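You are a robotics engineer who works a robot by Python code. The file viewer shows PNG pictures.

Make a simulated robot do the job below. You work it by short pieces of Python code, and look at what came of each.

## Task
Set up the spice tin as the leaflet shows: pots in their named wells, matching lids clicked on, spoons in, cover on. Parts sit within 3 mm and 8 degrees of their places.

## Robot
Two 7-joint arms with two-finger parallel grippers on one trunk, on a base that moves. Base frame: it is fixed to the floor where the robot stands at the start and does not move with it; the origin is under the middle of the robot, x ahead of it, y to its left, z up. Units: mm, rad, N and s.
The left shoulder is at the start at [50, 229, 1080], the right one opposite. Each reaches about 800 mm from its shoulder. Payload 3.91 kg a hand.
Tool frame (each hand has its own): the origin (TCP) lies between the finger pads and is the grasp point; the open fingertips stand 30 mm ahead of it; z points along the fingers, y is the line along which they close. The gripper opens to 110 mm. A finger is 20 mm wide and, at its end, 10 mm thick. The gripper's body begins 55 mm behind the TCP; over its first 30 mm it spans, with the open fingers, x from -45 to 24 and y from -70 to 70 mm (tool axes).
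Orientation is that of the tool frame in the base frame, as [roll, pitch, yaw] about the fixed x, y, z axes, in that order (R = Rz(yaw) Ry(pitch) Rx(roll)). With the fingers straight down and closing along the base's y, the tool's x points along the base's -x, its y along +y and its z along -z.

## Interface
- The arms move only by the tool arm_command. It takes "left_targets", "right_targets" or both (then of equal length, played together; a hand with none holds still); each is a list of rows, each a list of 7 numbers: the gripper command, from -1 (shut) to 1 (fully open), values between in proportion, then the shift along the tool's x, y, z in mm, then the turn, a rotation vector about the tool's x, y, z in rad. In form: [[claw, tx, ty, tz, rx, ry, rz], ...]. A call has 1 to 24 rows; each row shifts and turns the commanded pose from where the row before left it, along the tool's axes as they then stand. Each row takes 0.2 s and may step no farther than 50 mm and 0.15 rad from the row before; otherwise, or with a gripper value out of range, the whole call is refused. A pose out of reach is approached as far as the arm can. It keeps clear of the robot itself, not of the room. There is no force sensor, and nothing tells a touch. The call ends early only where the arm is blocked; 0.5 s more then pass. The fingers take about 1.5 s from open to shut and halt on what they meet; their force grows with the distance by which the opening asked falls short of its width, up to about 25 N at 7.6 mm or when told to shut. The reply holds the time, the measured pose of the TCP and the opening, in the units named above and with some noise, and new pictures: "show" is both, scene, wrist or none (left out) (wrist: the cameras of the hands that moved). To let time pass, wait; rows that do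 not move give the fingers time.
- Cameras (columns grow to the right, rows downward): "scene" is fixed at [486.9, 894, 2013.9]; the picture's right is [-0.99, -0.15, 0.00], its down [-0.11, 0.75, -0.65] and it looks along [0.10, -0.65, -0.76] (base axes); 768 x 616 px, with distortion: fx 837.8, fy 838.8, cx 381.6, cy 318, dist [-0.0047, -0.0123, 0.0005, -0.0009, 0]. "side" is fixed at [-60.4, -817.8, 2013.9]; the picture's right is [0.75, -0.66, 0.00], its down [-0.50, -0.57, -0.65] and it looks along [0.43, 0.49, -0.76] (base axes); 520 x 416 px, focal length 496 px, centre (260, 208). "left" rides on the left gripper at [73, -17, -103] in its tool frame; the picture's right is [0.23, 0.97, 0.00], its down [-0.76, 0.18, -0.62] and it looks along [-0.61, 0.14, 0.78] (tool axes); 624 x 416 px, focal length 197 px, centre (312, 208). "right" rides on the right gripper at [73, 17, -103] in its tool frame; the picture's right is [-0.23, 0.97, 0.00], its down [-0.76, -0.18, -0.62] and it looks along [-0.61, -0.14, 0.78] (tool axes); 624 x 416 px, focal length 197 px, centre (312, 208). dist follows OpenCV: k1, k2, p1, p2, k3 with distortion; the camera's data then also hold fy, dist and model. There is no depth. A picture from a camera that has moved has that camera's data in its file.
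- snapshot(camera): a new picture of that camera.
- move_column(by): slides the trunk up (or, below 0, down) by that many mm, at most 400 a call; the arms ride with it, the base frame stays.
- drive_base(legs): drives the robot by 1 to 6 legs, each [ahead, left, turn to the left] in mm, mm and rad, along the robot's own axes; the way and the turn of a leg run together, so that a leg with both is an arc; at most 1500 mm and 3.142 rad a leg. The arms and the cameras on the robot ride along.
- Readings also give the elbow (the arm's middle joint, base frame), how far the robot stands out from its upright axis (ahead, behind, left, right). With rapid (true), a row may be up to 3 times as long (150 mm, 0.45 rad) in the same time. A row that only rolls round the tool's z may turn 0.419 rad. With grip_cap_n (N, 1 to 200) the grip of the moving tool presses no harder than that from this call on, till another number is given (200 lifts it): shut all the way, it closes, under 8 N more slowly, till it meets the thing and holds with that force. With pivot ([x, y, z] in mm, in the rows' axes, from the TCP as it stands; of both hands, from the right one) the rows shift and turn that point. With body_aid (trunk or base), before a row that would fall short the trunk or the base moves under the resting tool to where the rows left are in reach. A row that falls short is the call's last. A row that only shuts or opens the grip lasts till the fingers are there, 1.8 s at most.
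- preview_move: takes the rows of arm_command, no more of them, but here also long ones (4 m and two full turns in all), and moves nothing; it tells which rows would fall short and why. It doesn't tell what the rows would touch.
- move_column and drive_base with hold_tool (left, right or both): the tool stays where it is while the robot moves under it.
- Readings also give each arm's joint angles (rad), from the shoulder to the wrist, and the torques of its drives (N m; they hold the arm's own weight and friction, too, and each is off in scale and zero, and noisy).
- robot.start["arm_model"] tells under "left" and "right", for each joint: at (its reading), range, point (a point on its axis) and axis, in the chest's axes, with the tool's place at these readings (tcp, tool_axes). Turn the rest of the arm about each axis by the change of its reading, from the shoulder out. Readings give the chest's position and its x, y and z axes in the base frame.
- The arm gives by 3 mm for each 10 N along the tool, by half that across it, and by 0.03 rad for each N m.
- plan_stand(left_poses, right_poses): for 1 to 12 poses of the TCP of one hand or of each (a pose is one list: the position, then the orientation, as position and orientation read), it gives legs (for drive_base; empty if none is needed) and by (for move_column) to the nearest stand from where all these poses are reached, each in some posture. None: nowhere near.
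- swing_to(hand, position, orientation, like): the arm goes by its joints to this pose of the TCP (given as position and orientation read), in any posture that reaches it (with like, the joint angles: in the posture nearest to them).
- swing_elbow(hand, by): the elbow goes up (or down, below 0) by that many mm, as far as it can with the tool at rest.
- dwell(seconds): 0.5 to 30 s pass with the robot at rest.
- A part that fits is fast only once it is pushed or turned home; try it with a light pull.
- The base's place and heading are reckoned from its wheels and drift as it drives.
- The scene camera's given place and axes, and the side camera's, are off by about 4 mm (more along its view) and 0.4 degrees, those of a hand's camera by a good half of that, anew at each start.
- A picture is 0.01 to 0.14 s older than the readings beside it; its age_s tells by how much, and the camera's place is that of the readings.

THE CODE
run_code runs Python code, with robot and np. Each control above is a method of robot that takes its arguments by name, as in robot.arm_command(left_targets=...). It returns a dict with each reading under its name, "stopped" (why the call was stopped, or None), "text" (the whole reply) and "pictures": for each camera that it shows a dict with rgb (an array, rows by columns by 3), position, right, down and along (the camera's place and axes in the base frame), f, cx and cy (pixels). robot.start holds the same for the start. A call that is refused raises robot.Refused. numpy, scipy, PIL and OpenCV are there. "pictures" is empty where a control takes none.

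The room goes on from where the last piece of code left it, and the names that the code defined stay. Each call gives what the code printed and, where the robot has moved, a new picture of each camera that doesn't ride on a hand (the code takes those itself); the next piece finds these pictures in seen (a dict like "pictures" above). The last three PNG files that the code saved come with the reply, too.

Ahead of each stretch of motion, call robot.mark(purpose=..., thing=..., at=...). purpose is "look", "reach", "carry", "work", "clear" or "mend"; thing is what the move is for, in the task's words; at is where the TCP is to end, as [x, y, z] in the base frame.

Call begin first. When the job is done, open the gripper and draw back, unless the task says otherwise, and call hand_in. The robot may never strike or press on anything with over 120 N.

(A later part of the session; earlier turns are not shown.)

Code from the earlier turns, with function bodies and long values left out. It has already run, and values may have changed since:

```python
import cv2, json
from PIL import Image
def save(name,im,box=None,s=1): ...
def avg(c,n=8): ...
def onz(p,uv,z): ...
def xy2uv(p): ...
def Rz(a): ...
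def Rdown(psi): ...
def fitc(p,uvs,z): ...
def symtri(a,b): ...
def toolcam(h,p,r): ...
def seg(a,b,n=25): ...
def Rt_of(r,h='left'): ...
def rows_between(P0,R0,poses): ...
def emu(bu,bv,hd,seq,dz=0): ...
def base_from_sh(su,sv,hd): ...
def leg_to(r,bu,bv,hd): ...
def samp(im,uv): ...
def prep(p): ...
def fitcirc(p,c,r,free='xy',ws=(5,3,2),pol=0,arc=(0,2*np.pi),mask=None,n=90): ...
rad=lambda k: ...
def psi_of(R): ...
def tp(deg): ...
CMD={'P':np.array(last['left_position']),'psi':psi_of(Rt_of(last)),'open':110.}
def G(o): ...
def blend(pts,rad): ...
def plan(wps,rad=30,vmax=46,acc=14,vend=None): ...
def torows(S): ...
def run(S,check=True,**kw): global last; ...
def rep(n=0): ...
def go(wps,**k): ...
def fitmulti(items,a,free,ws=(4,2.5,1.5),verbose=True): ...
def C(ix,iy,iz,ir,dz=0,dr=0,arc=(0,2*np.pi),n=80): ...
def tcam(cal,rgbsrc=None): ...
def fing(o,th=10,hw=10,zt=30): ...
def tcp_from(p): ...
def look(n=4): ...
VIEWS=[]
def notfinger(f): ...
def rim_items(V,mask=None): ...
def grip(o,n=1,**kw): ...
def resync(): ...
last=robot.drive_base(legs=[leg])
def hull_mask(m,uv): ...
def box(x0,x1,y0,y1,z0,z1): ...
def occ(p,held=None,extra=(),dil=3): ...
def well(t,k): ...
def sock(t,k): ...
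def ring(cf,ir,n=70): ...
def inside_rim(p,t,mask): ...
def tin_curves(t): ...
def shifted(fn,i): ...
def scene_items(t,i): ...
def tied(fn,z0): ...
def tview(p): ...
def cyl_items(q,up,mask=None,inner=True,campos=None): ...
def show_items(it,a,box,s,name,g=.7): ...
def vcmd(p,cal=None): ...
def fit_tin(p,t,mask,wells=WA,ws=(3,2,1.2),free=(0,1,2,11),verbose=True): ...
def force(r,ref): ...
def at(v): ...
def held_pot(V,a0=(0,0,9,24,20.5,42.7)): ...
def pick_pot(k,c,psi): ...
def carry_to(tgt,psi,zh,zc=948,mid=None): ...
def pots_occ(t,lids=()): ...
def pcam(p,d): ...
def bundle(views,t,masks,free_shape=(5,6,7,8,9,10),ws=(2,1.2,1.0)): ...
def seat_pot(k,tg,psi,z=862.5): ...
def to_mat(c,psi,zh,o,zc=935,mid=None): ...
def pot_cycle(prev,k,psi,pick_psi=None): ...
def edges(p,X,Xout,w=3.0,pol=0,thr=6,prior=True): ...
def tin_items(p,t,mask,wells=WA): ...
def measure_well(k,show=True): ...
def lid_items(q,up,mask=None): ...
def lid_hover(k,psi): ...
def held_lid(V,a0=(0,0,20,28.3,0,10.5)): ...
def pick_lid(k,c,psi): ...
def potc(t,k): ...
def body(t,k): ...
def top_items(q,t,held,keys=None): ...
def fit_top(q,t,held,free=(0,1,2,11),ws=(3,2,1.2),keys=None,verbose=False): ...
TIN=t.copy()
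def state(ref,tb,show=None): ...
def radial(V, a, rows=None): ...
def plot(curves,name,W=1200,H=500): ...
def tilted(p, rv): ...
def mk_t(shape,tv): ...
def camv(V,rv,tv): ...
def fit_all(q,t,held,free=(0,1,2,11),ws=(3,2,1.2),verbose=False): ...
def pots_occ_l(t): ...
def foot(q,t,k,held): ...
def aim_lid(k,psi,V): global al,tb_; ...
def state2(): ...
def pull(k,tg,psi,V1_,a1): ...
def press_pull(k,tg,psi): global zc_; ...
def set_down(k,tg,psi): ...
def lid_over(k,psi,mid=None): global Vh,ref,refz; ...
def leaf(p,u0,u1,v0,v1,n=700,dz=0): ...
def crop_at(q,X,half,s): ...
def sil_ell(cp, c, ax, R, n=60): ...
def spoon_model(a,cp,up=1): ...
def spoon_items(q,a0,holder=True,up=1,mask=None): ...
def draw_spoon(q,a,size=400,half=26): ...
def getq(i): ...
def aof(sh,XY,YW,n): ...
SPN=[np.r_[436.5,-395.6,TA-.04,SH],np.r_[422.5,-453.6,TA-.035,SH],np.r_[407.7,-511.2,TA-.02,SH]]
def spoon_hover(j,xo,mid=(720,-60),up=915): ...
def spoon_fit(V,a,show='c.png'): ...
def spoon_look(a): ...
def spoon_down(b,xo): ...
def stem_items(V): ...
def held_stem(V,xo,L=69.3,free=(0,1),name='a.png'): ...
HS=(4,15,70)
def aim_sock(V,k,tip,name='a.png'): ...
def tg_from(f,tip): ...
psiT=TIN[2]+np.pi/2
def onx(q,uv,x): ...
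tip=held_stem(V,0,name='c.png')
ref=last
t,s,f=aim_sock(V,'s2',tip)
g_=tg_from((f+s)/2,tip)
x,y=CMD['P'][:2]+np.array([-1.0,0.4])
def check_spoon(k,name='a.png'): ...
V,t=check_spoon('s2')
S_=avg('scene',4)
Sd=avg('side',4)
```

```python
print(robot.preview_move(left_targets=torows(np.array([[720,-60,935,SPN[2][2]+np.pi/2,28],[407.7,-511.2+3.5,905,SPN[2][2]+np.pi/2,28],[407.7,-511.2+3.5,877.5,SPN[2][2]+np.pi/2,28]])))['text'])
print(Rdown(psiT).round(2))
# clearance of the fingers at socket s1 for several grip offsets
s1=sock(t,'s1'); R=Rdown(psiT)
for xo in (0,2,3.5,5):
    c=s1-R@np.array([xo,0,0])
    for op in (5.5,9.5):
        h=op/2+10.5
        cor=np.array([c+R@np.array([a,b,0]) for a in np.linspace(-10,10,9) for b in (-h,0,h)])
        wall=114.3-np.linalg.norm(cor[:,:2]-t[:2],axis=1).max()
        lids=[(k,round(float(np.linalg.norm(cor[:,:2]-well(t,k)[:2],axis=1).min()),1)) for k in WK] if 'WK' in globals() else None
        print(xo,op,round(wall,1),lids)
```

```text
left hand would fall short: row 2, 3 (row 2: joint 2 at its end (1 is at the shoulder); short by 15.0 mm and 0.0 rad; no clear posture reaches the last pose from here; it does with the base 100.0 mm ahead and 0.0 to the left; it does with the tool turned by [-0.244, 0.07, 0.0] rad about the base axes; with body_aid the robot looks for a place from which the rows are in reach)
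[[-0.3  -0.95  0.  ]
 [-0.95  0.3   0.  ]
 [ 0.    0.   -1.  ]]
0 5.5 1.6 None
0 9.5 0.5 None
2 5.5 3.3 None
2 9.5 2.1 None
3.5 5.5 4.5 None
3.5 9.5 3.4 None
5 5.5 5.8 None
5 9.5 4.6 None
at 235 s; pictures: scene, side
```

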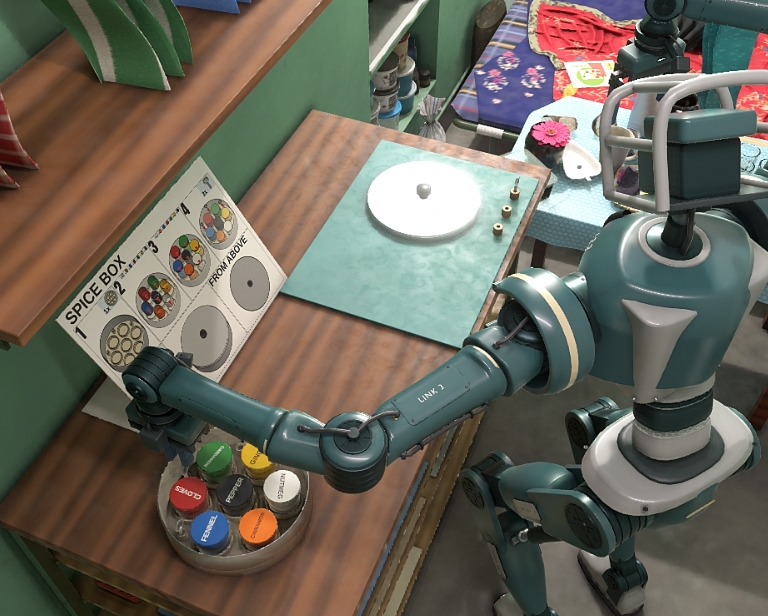

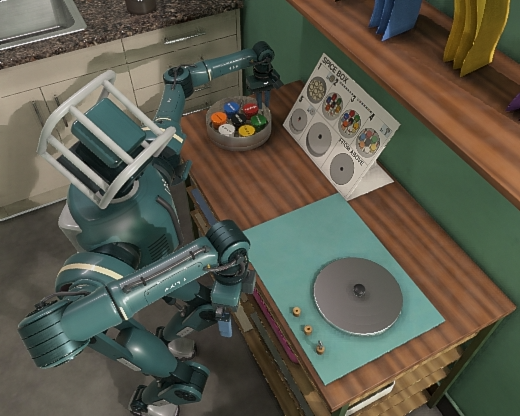

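```python
TIN[:3]=t[:3]; TIN0=TIN.copy()
robot.mark(purpose='reach',thing='spoon 3',at=at([408.7,-508,877.5]))
x,y=CMD['P'][:2]
go([[x,y,935,psiT,34]])
leg=leg_to(last,176,-38,-37.74); print(leg)
last=robot.drive_base(legs=[leg]); print(last['stopped'],last['robot x, y, heading'],last['left_position'],last['left_orientation'],last['chest position'])
resync(); print(CMD)
V=look(10); q=vcmd(V); t,its=fit_all(q,TIN,HS,free=(0,1),ws=(10,6,3)); t,its=fit_all(q,t,HS,free=(0,1,2,11),ws=(2.5,1.5,1.2),verbose=True)
print(t[:4]-TIN[:4]); save('b.png',V['rgb'],None,2)
```

```text
t=236.3 rows=3 cmd=[900.3 257.5 935. ] err=[0.3 1.2 2. ] rot=[-3. -5.  6.] open=34.1 elbow=[ 611.  328. 1080.] chest=[183.5, 6.5, 1080.2]
   q=[1.635, 1.766, -1.456, 1.175, -1.651, 1.724, -1.567] tau=[2.02, -1.46, 5.19, 1.26, -0.08, -0.01, 0.21]
[54.020252136162355, -72.56020034678235, -3.3354981866073885e-05]
None [162.4, -84.6, -0.907] [878.2, 171.9, 935.3] [-3.137, 0.001, -1.872] [163.3, -81.2, 1080.2]
{'P': array([878.2, 171.9, 935.3]), 'psi': np.float64(1.269592653589793), 'open': np.float64(34.0)}
cam-cmd [1.8 3.2 0.1] [-4.5 -4.5 -0.8]
[809.21 287.54  -0.3  814.42  71.88  27.61 862.42 115.3   97.2  819.82   5.61   1.3 ] med 0.31 n 212
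[ 1.10426487 -1.01450536  0.00497712  1.30183241]
at 238 s; pictures: scene, side, b.png
```

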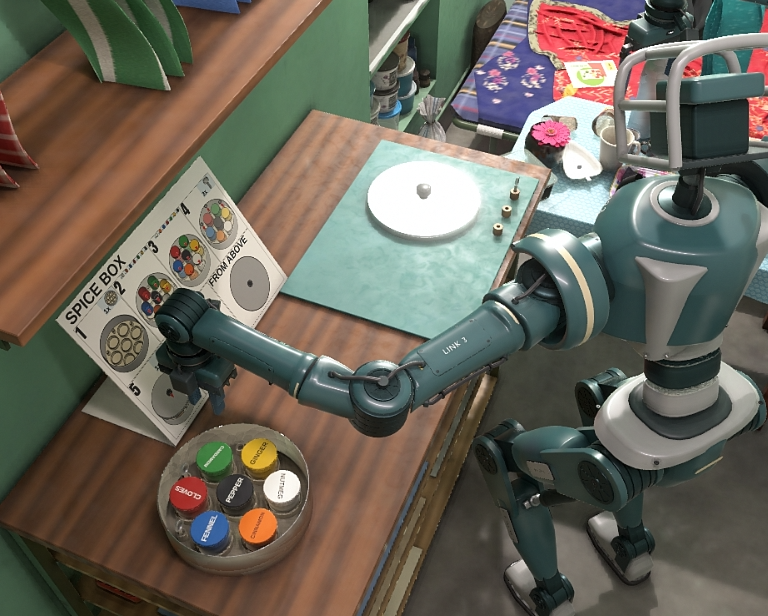

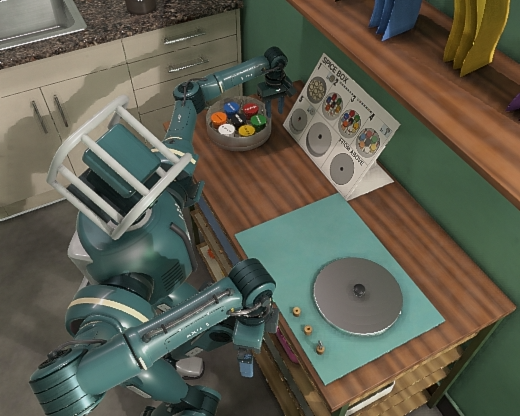

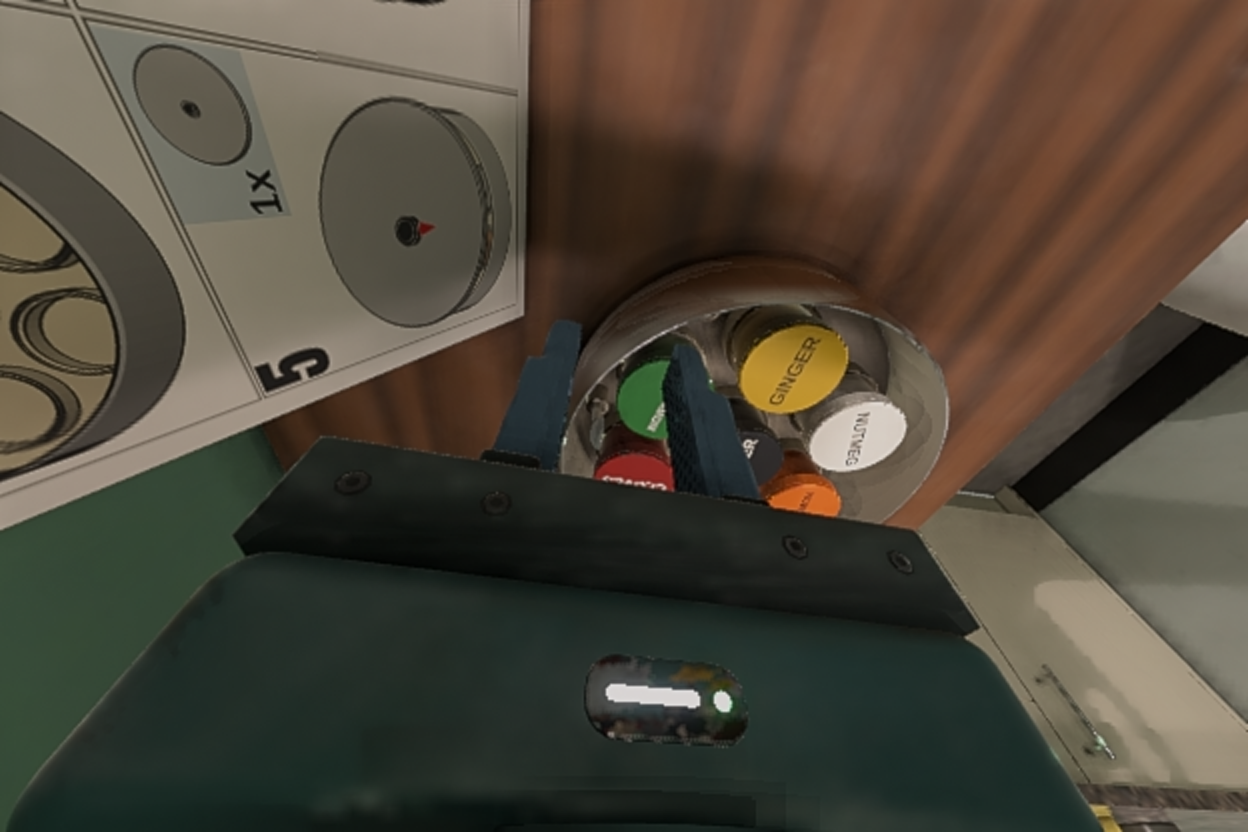

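```python
TIN[:3]=t[:3]
xo=3.5; a=SPN[2].copy(); a[:2]+=np.array([-1.5,-0.5]); psi=a[2]+np.pi/2; c=np.r_[a[:2],0]-Rdown(psi)@np.array([xo,0,0])
go([[700,-150,935,(CMD['psi']+psi)/2,34],[c[0],c[1],925,psi,28],[c[0],c[1],905,psi,28]],rad=[100,10])
b=spoon_look(a); print(b[:4]); V_sp3=VIEWS[-1]; save('b.png',V_sp3['rgb'],None,2)
```

```text
t=243.3 rows=22 cmd=[ 407.1 -508.3  905. ] err=[ 2.2  2.5 -0.1] rot=[ 0. -4. -5.] open=28.3 elbow=[ 542. -237. 1088.] chest=[160.8, -80.3, 1077.5]
   q=[1.604, -0.016, -1.559, 1.185, -1.548, 1.597, 0.267] tau=[14.86, 0.61, 5.53, 0.9, -0.12, -0.02, 0.22]
cam-cmd [ 1.9  3.5 -1.5] [-1.6 -4.3 -5.1]
[ 405.   -514.16   -0.26  851.23   10.     11.25    7.     -3.5     3.    825.47    9.95] med 0.37 n 72
bowl alone [-0.27  0.24] in tool [ 6.2  0.5 53.8]
[ 405.00264946 -514.16176334   -0.2643461   851.22990366]
at 243 s; pictures: scene, side, c.png, b.png
```

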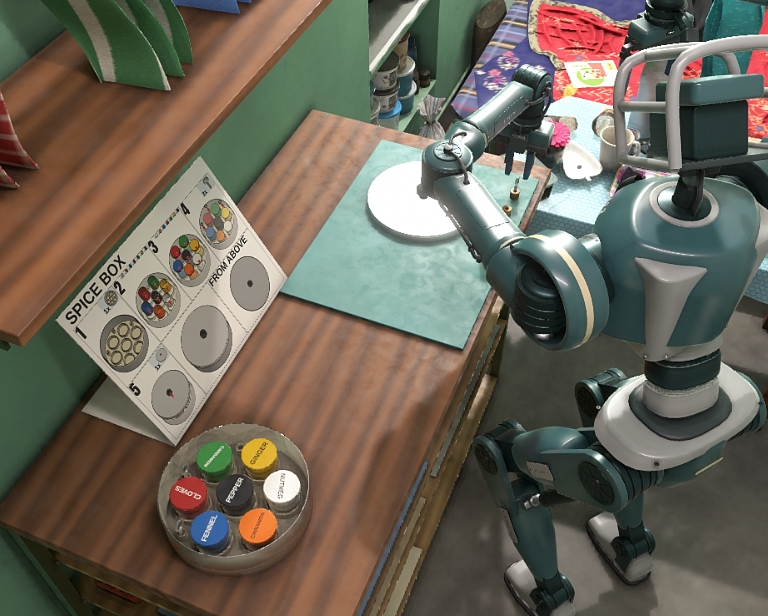

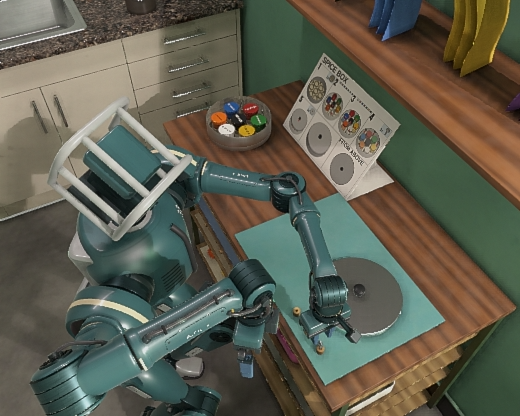

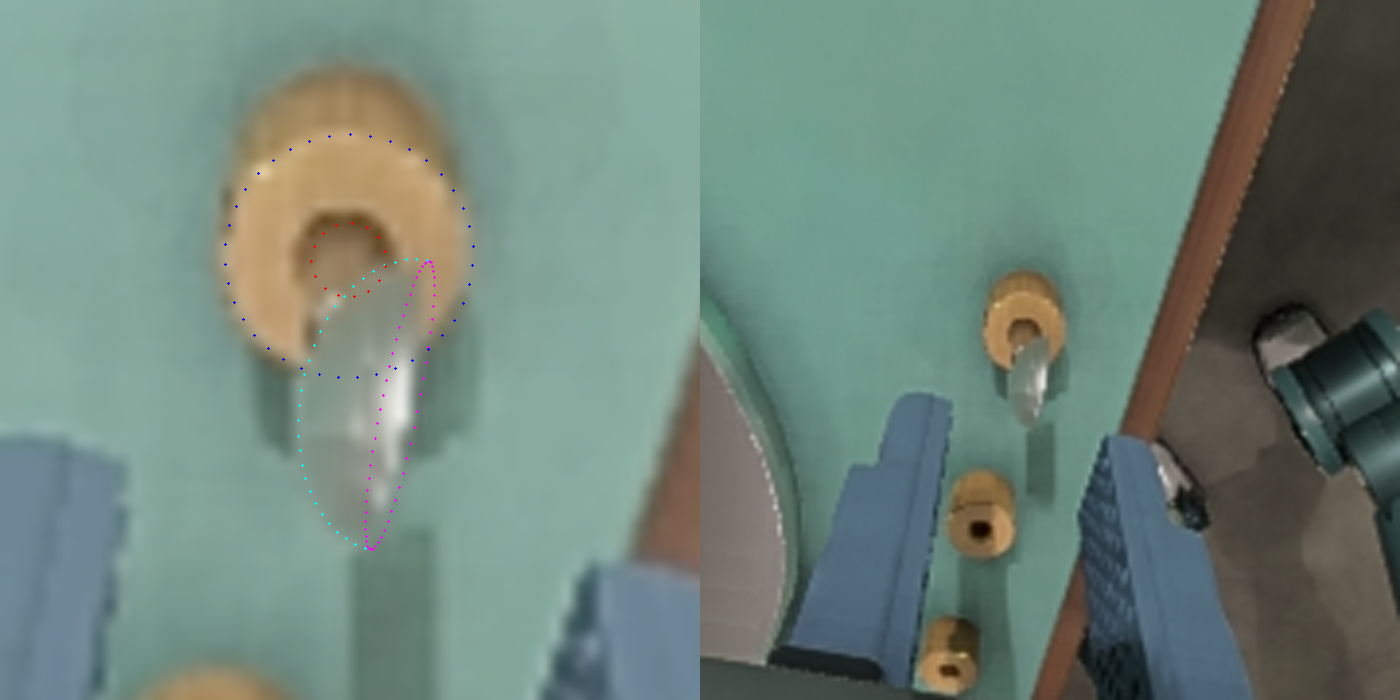

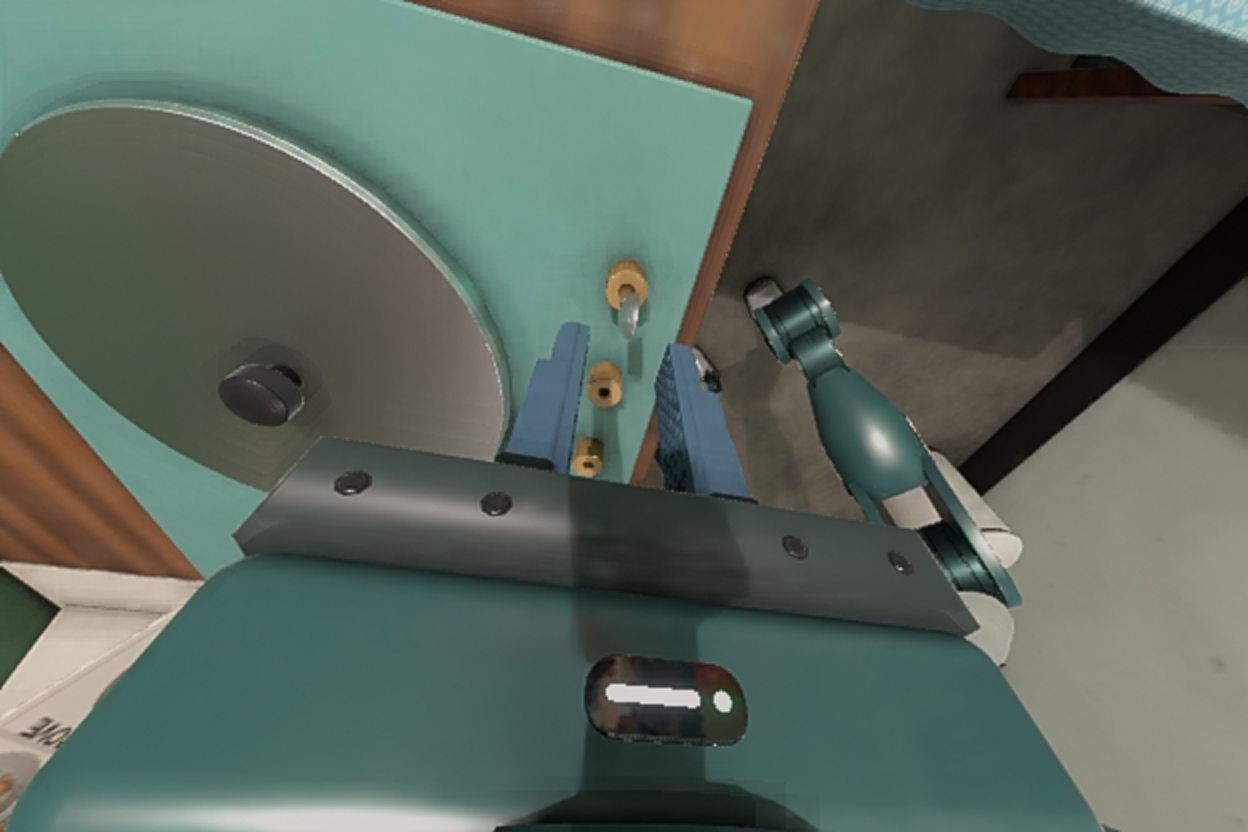

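```python
psi=CMD['psi']; c=np.r_[b[:2],0]-Rdown(psi)@np.array([xo-0.3,0.1,0])
go([[c[0],c[1],894,psi,22],[c[0],c[1],878,psi,18]],rad=4,acc=10)
b2=spoon_fit(look(8),b,'b.png'); V_sp3b=VIEWS[-1]
q=vcmd(V_sp3b); bz=fitmulti(spoon_items(q,b2,mask=occ(V_sp3b,dil=1)),b2,[0,1,3,9],ws=(2,1.3)); print(bz-b2)
```

```text
t=244.6 rows=3 cmd=[ 405.9 -511.1  878. ] err=[0.1 1.4 0.8] rot=[ 2. -3. -4.] open=18.6 elbow=[ 536. -242. 1075.] chest=[160.8, -80.3, 1077.5]
   q=[1.562, -0.033, -1.588, 1.161, -1.576, 1.557, 0.258] tau=[14.68, -0.03, 5.31, 1.03, -0.16, -0.04, 0.23]
cam-cmd [ 0.7  2.1 -0. ] [-0.5 -4.2 -4.8]
[ 406.78 -513.48   -0.26  851.23   10.     11.25    7.     -3.5     3.    825.47    9.95] med 0.37 n 65
bowl alone [0.34 0.04] in tool [ 2.1 -1.4 26.8]
[ 406.85 -512.07   -0.26  848.84   10.     11.25    7.     -3.5     3.    821.72    9.95] med 0.33 n 67
[ 0.07115387  1.41312825  0.         -2.38600013  0.          0.          0.          0.          0.         -3.74941019  0.        ]
at 245 s; pictures: scene, side, b.png
```

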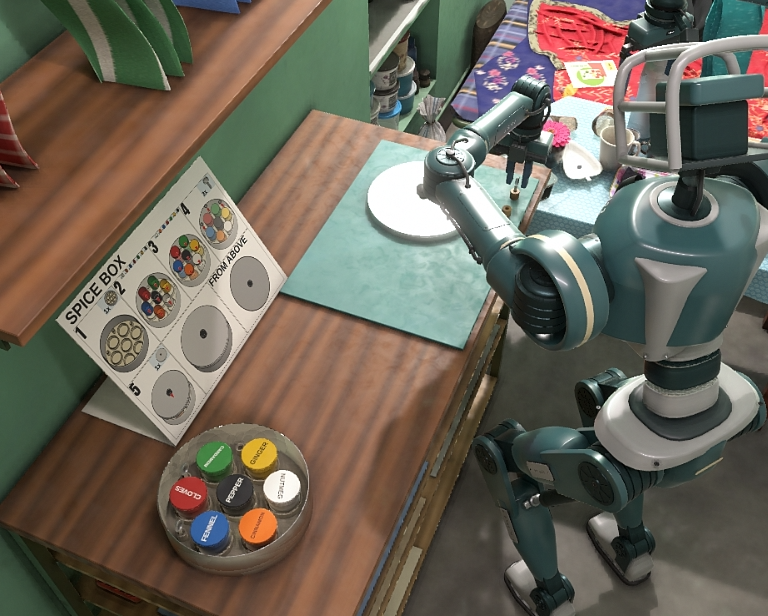

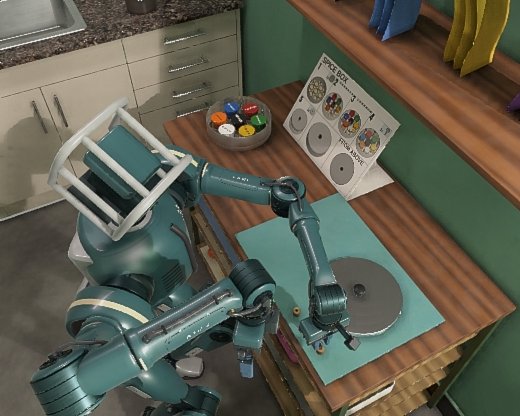

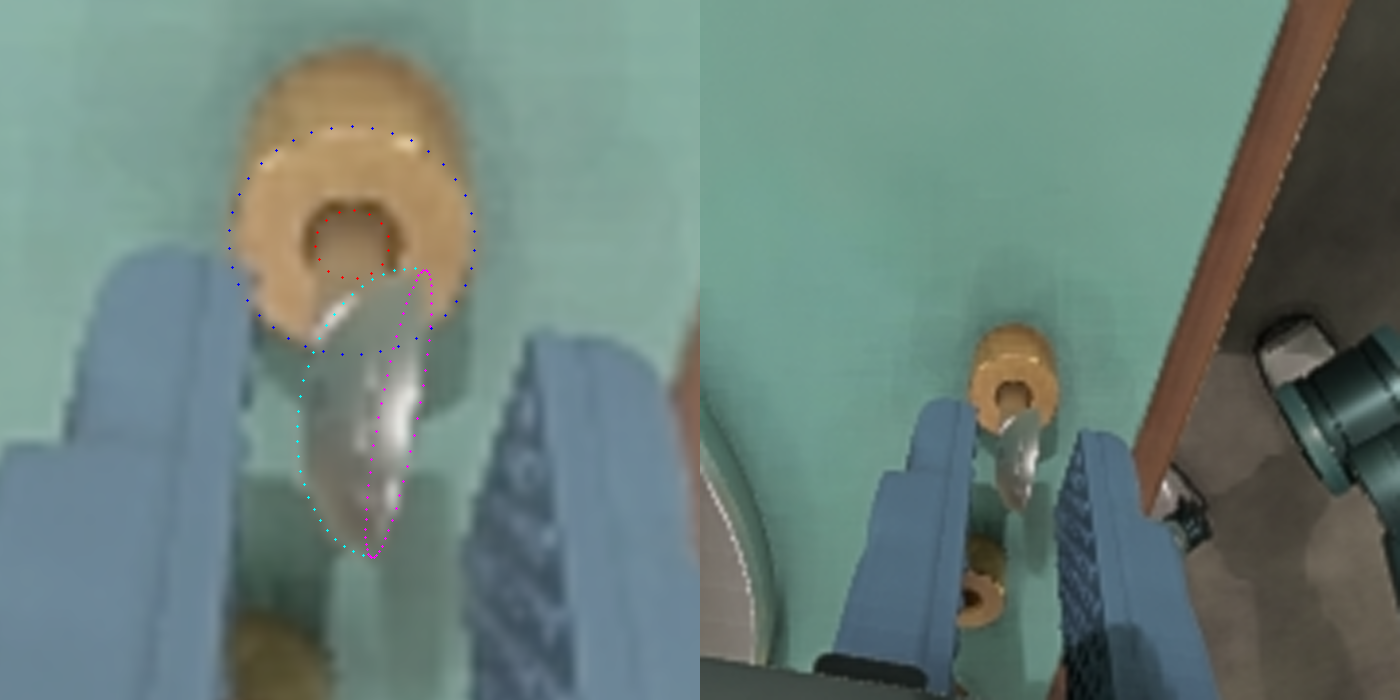

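```python
psi=CMD['psi']; c=np.r_[b2[:2],0]-Rdown(psi)@np.array([4.0,0.0,0])
run([[c[0],c[1],877.3,psi,13]],check=False)
grip(0)
w=sock(TIN,'s1'); print(w)
robot.mark(purpose='carry',thing='spoon 3',at=at([w[0]+1,w[1]+3.3,873.5]))
go([[c[0],c[1],925,psi,0]],acc=10)
V=look(8); V_sp3c=V; tip=held_stem(V,3.5); print(tip); save('b.png',V['rgb'],(230,60,410,240),4)
```

```text
t=245.1 rows=1 cmd=[ 407.8 -509.6  877.3] err=[-1.2  1.  -0.8] rot=[ 2. -4. -4.] open=13.5 elbow=[ 544. -241. 1072.] chest=[160.7, -80.3, 1077.5]
   q=[1.559, -0.026, -1.588, 1.171, -1.578, 1.553, 0.262] tau=[14.6, 0.3, 5.36, 1.02, -0.13, -0.03, 0.21]
t=245.7 rows=1 cmd=[ 407.8 -509.6  877.3] err=[-0.9  1.  -0.9] rot=[ 2. -4. -4.] open=5.4 elbow=[ 544. -241. 1072.] chest=[160.8, -80.4, 1077.5]
   q=[1.559, -0.026, -1.59, 1.173, -1.578, 1.553, 0.264] tau=[15.21, -0.01, 5.53, 1.05, 0.03, 0.0, 0.21]
[830.71621776 192.74613182 819.82259326]
t=247.0 rows=4 cmd=[ 407.8 -509.6  925. ] err=[-1.   2.9 -1.3] rot=[ 0. -3. -4.] open=5.4 elbow=[ 542. -237. 1100.] chest=[160.7, -80.4, 1077.5]
   q=[1.635, -0.024, -1.539, 1.171, -1.527, 1.627, 0.264] tau=[15.14, 0.09, 5.46, 0.32, -0.1, 0.07, 0.15]
cam-cmd [-0.2  4.6 -0.6] [ 0.5 -6.7 -4.8]
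[ 3.22  0.26 51.3   2.9   0.   18.  ] med 0.07 n 64
[ 3.22118193  0.25623864 69.3       ]
at 247 s; pictures: scene, side, a.png, b.png
```

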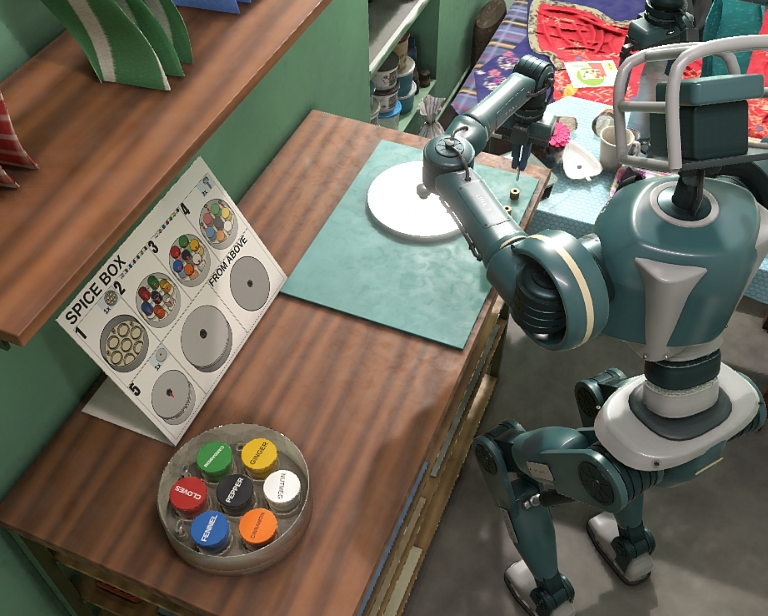

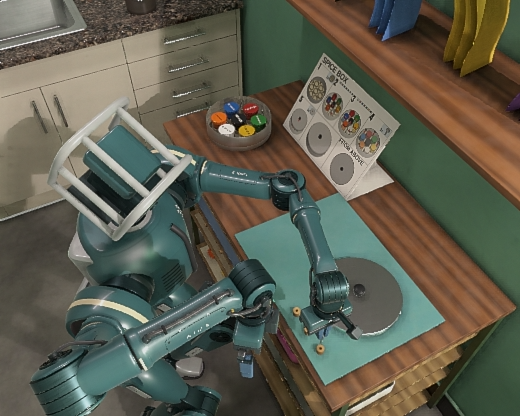

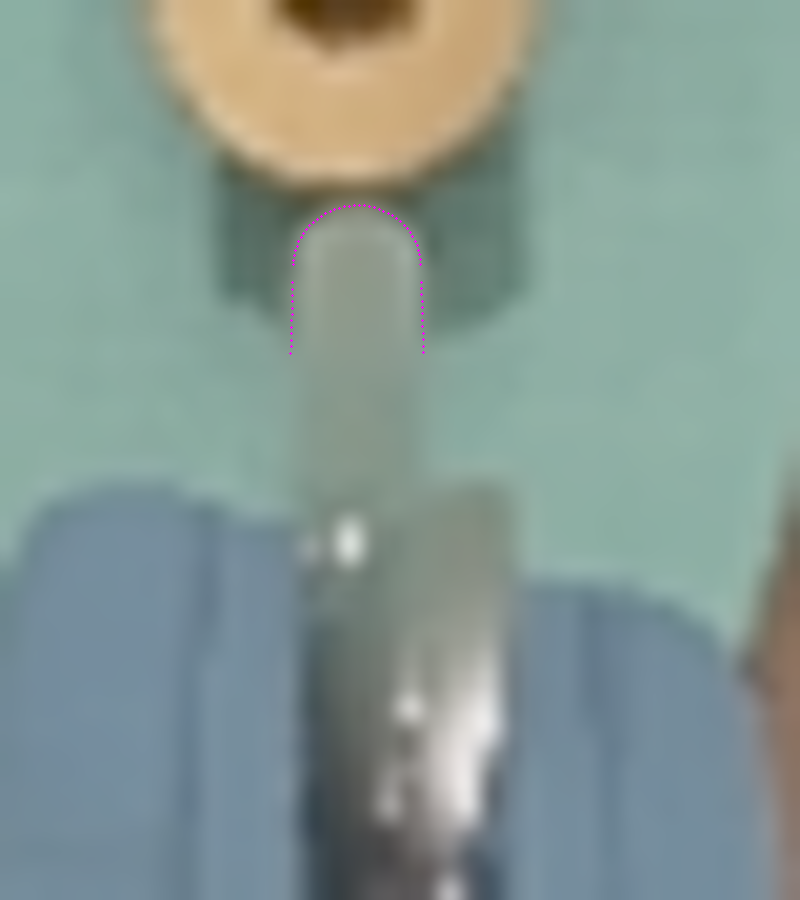

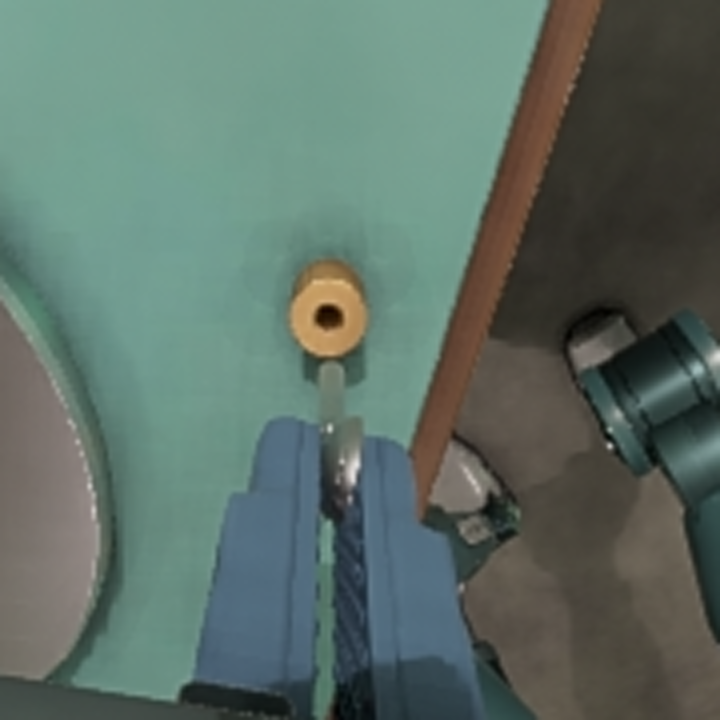

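```python
x,y=CMD['P'][:2]; psiT=TIN[2]+np.pi/2
wt=w-Rdown(psiT)@np.array([tip[0],tip[1],0])+np.array([-0.3,-0.3,0])
go([[x+8,y+10,945,CMD['psi'],0],[700,-150,950,psiT,0],[wt[0],wt[1],948,psiT,0],[wt[0],wt[1],915,psiT,0]],rad=[12,100,10])
V=look(12); tip2=held_stem(V,3.2,name='c.png'); print(tip2); t,s,f=aim_sock(V,'s1',tip); save('b.png',V['rgb'],(190,40,470,260),4)
```

```text
t=251.8 rows=22 cmd=[831.6 195.4 915. ] err=[0.4 0.1 0.7] rot=[-4. -0. -4.] open=5.4 elbow=[ 546.  276. 1074.] chest=[161.3, -81.9, 1083.7]
   q=[1.646, 1.95, -1.532, 1.391, -1.614, 1.669, -1.531] tau=[0.17, -0.75, 6.18, 1.28, -0.08, -0.01, 0.26]
cam-cmd [1.8 1.5 1. ] [-5.9  0.  -2.9]
[ 3.43  0.4  51.3   2.9   0.   18.  ] med 0.06 n 64
[ 3.43003249  0.39603807 69.3       ]
[808.16 288.24  -0.3  814.42  71.88  27.61 862.42 115.3   97.2  819.82   5.61   0.48] med 0.26 n 167
[829.97 192.89 821.31   7.9 ] med 0.07 n 23
tin [808.16 288.24  -0.3  814.91] lattice socket in tool [ 2.5  1.3 94.7] direct [ 2.9  0.8 93.7] tip [ 3.2  0.3 69.3]
at 252 s; pictures: scene, side, c.png, a.png, b.png
```

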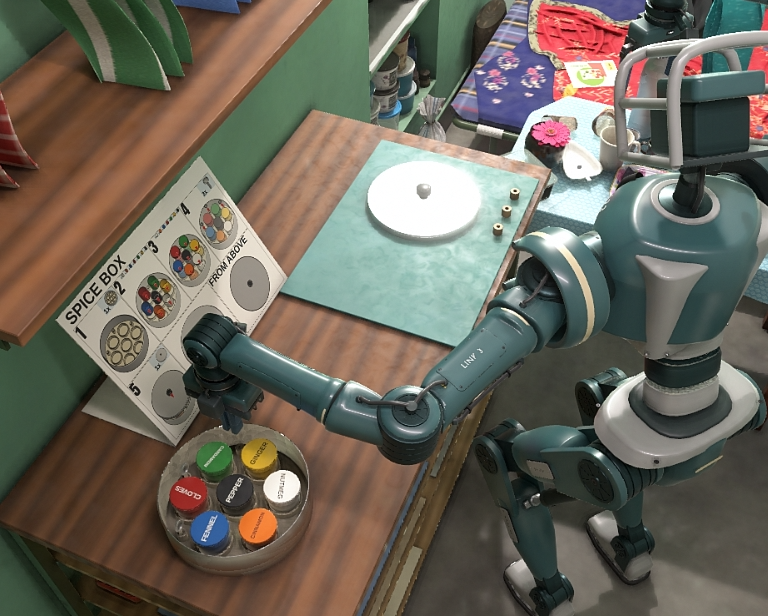

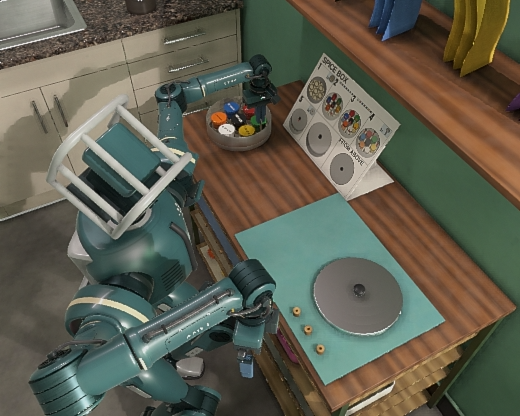

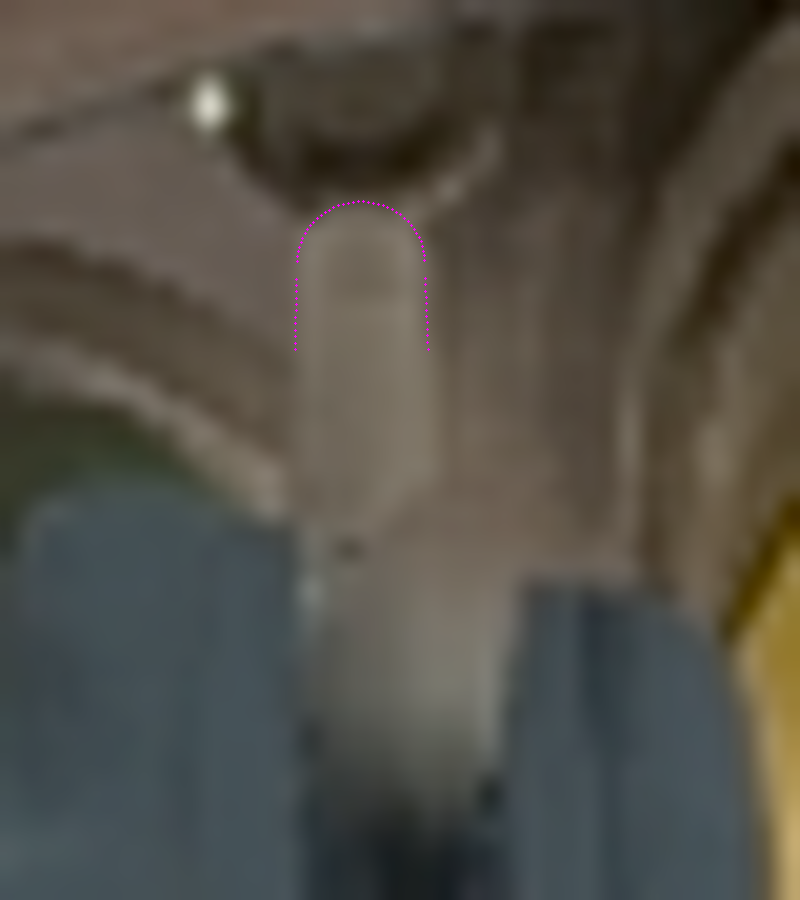

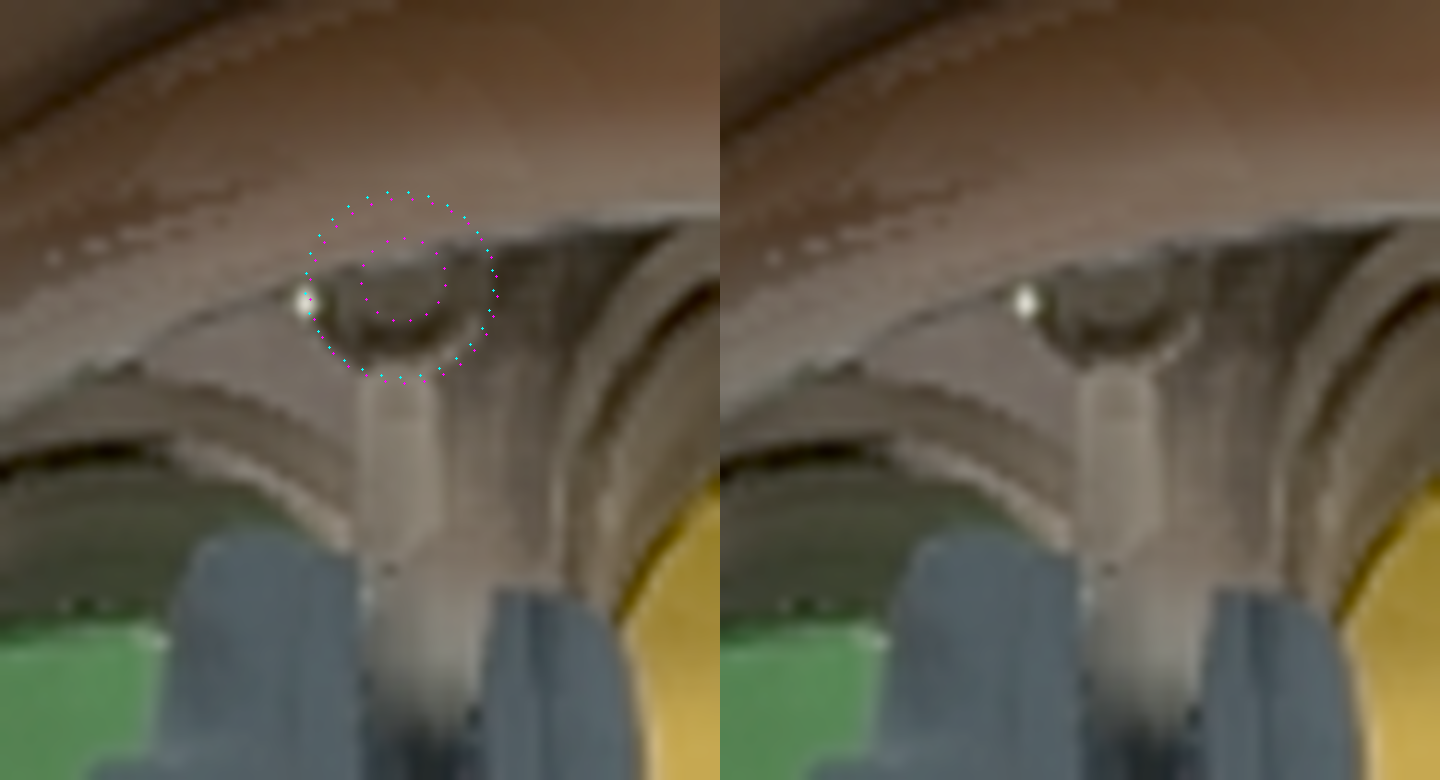

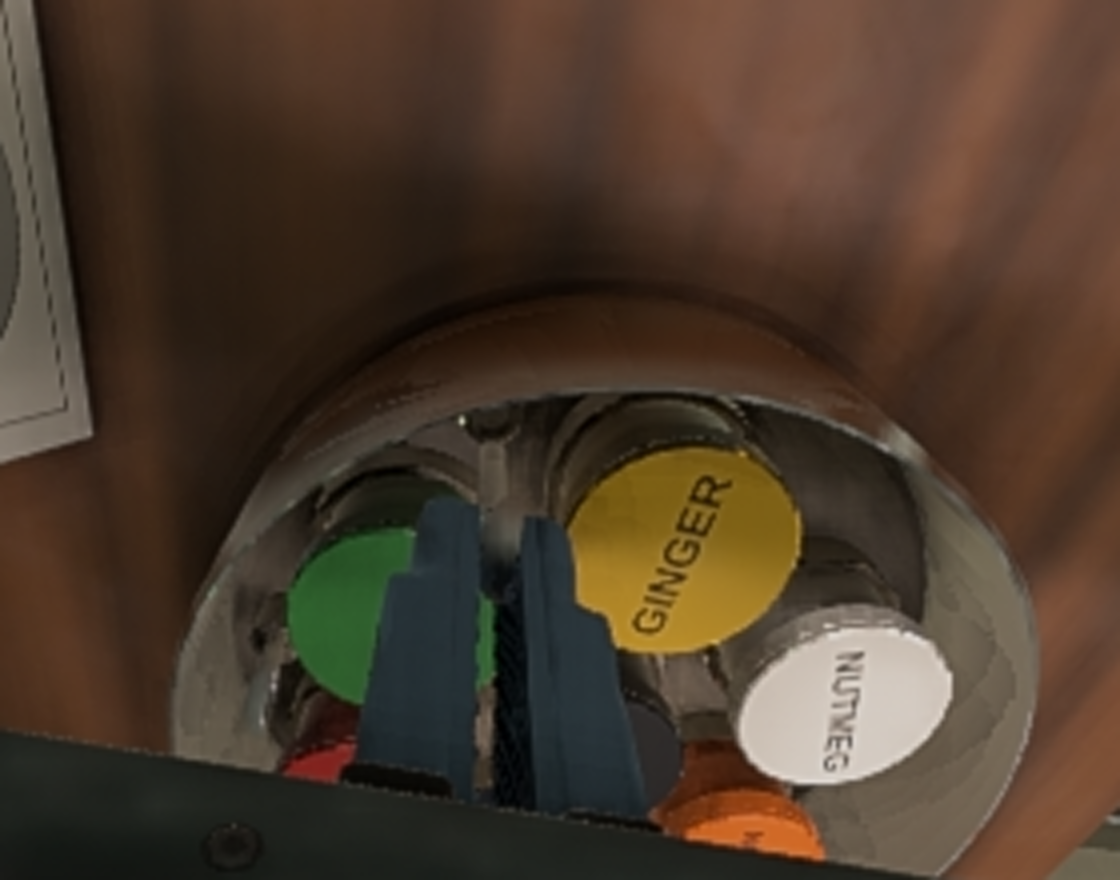

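```python
tip=(tip+tip2)/2; off=f-s; off[2]=0; print(off)
g_=tg_from(s+0.7*off,tip); print(g_)
go([[g_[0],g_[1],894,psiT,0]],acc=10)
ref=last
V=look(12); t,s,f=aim_sock(V,'s1',tip); save('b.png',V['rgb'],(190,40,470,260),4)
```

```text
[ 0.29473463 -0.55975932  0.        ]
[831.17284193 196.13410127 820.30664825]
t=252.7 rows=3 cmd=[831.2 196.1 894. ] err=[2.4 0.8 0.6] rot=[-4. -0. -4.] open=5.4 elbow=[ 546.  279. 1078.] chest=[161.3, -81.9, 1083.7]
   q=[1.634, 1.955, -1.593, 1.391, -1.597, 1.599, -1.532] tau=[-0.06, -0.42, 5.73, 0.89, -0.01, -0.06, 0.14]
cam-cmd [ 2.3  2.6 -0.3] [-4.2 -1.6 -3.1]
[807.95 287.58  -0.3  814.42  71.88  27.61 862.42 115.3   97.2  819.82   5.61   0.38] med 0.38 n 148
[829.87 191.13 821.21   7.9 ] med 0.15 n 13
tin [807.95 287.58  -0.3  814.81] lattice socket in tool [ 3.7  0.6 73.8] direct [ 5.2 -0.2 72.8] tip [ 3.3  0.3 69.3]
at 253 s; pictures: scene, side, a.png, b.png
```

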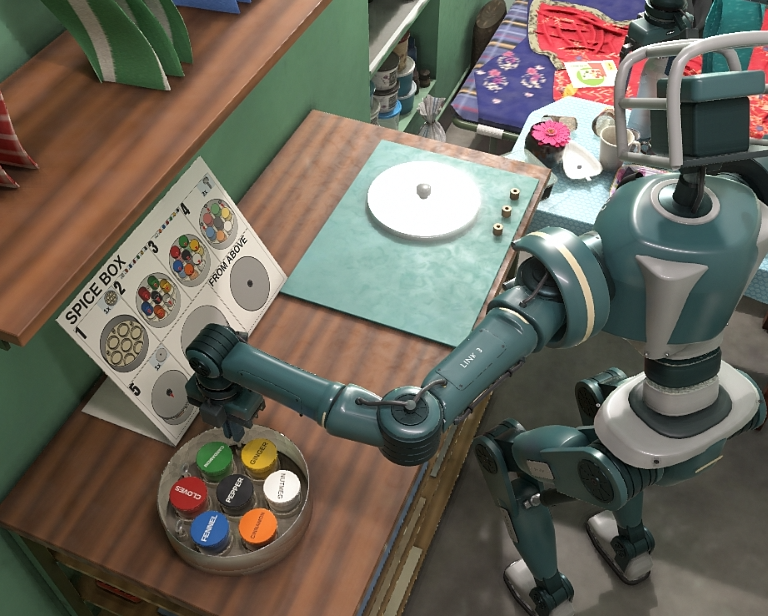

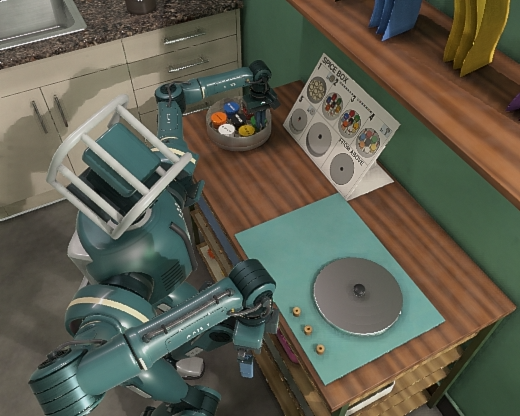

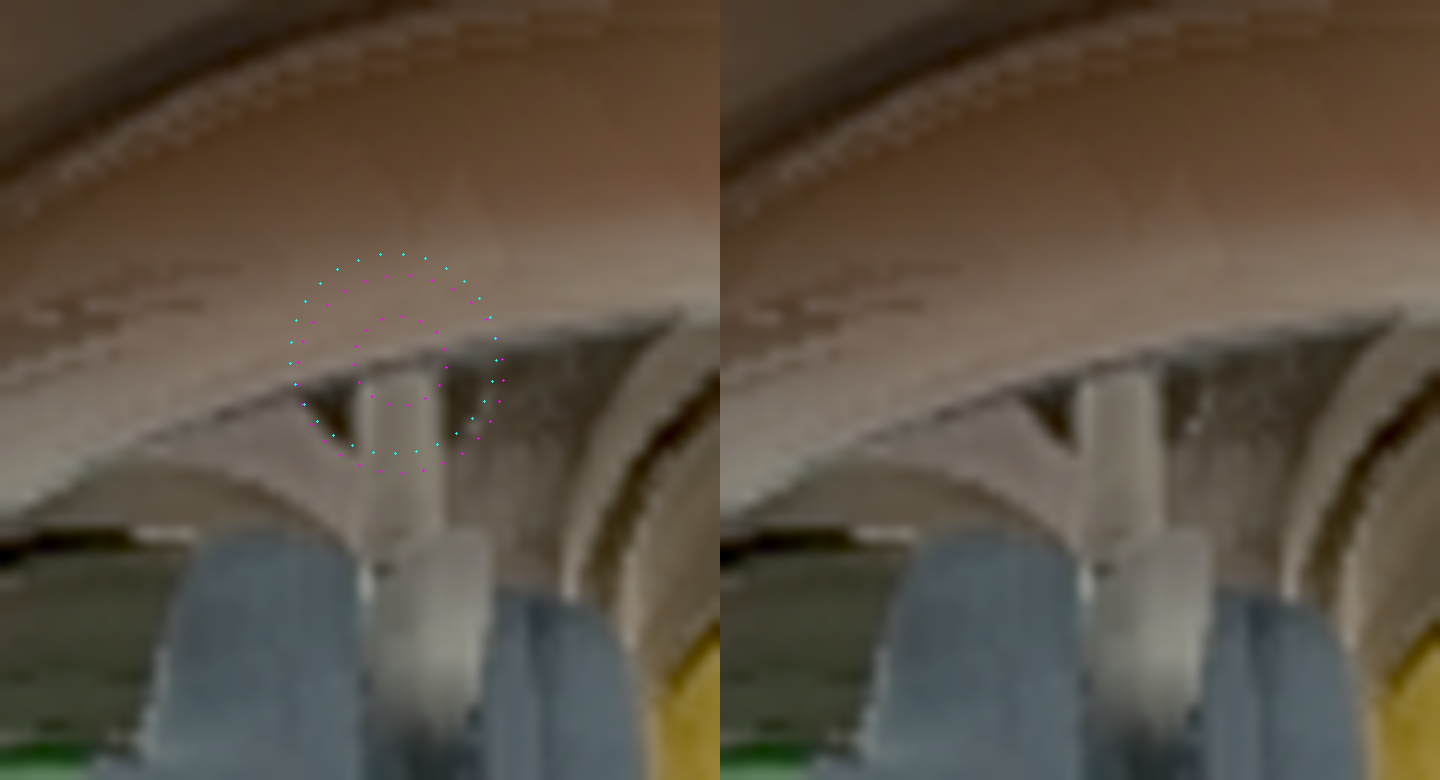

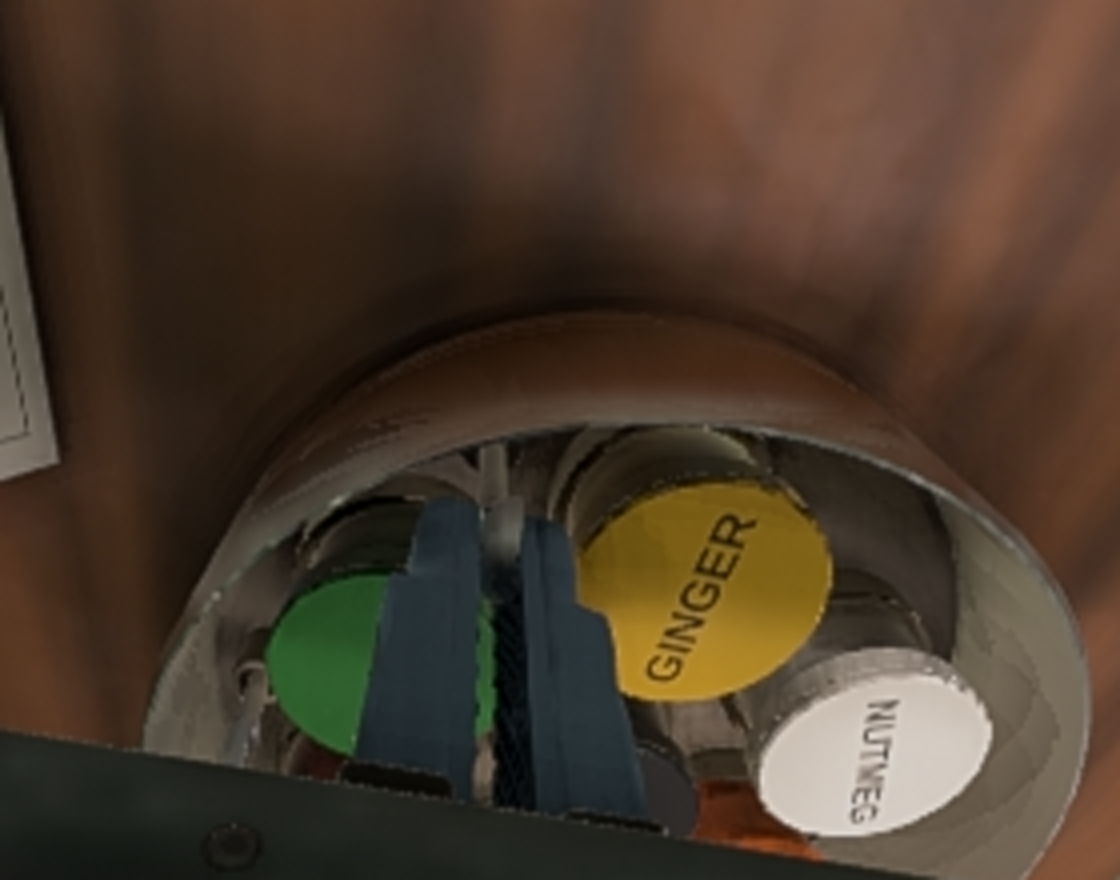

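```python
g_=tg_from(s+0.9*off,tip); print(g_)
run([[g_[0],g_[1],z,psiT,0] for z in (891,887,882,877,874)])
print(force(last,ref))
V=look(8); save('a.png',V['rgb'],(230,80,400,240),5)
```

```text
[831.02193198 195.36419093 820.20717601]
t=254.0 rows=5 cmd=[831.  195.4 874. ] err=[1.5 1.3 1.1] rot=[-4. -0. -4.] open=5.4 elbow=[ 543.  278. 1073.] chest=[160.8, -81.2, 1080.5]
   q=[1.635, 1.957, -1.651, 1.396, -1.588, 1.545, -1.529] tau=[0.01, -0.88, 5.83, 0.88, 0.05, 0.04, 0.15]
[-0.45  0.05 -0.59  0.09 -0.13]
cam-cmd [1.3 2.  1.5] [-3.9 -0.7 -4.6]
at 254 s; pictures: scene, side, a.png
```

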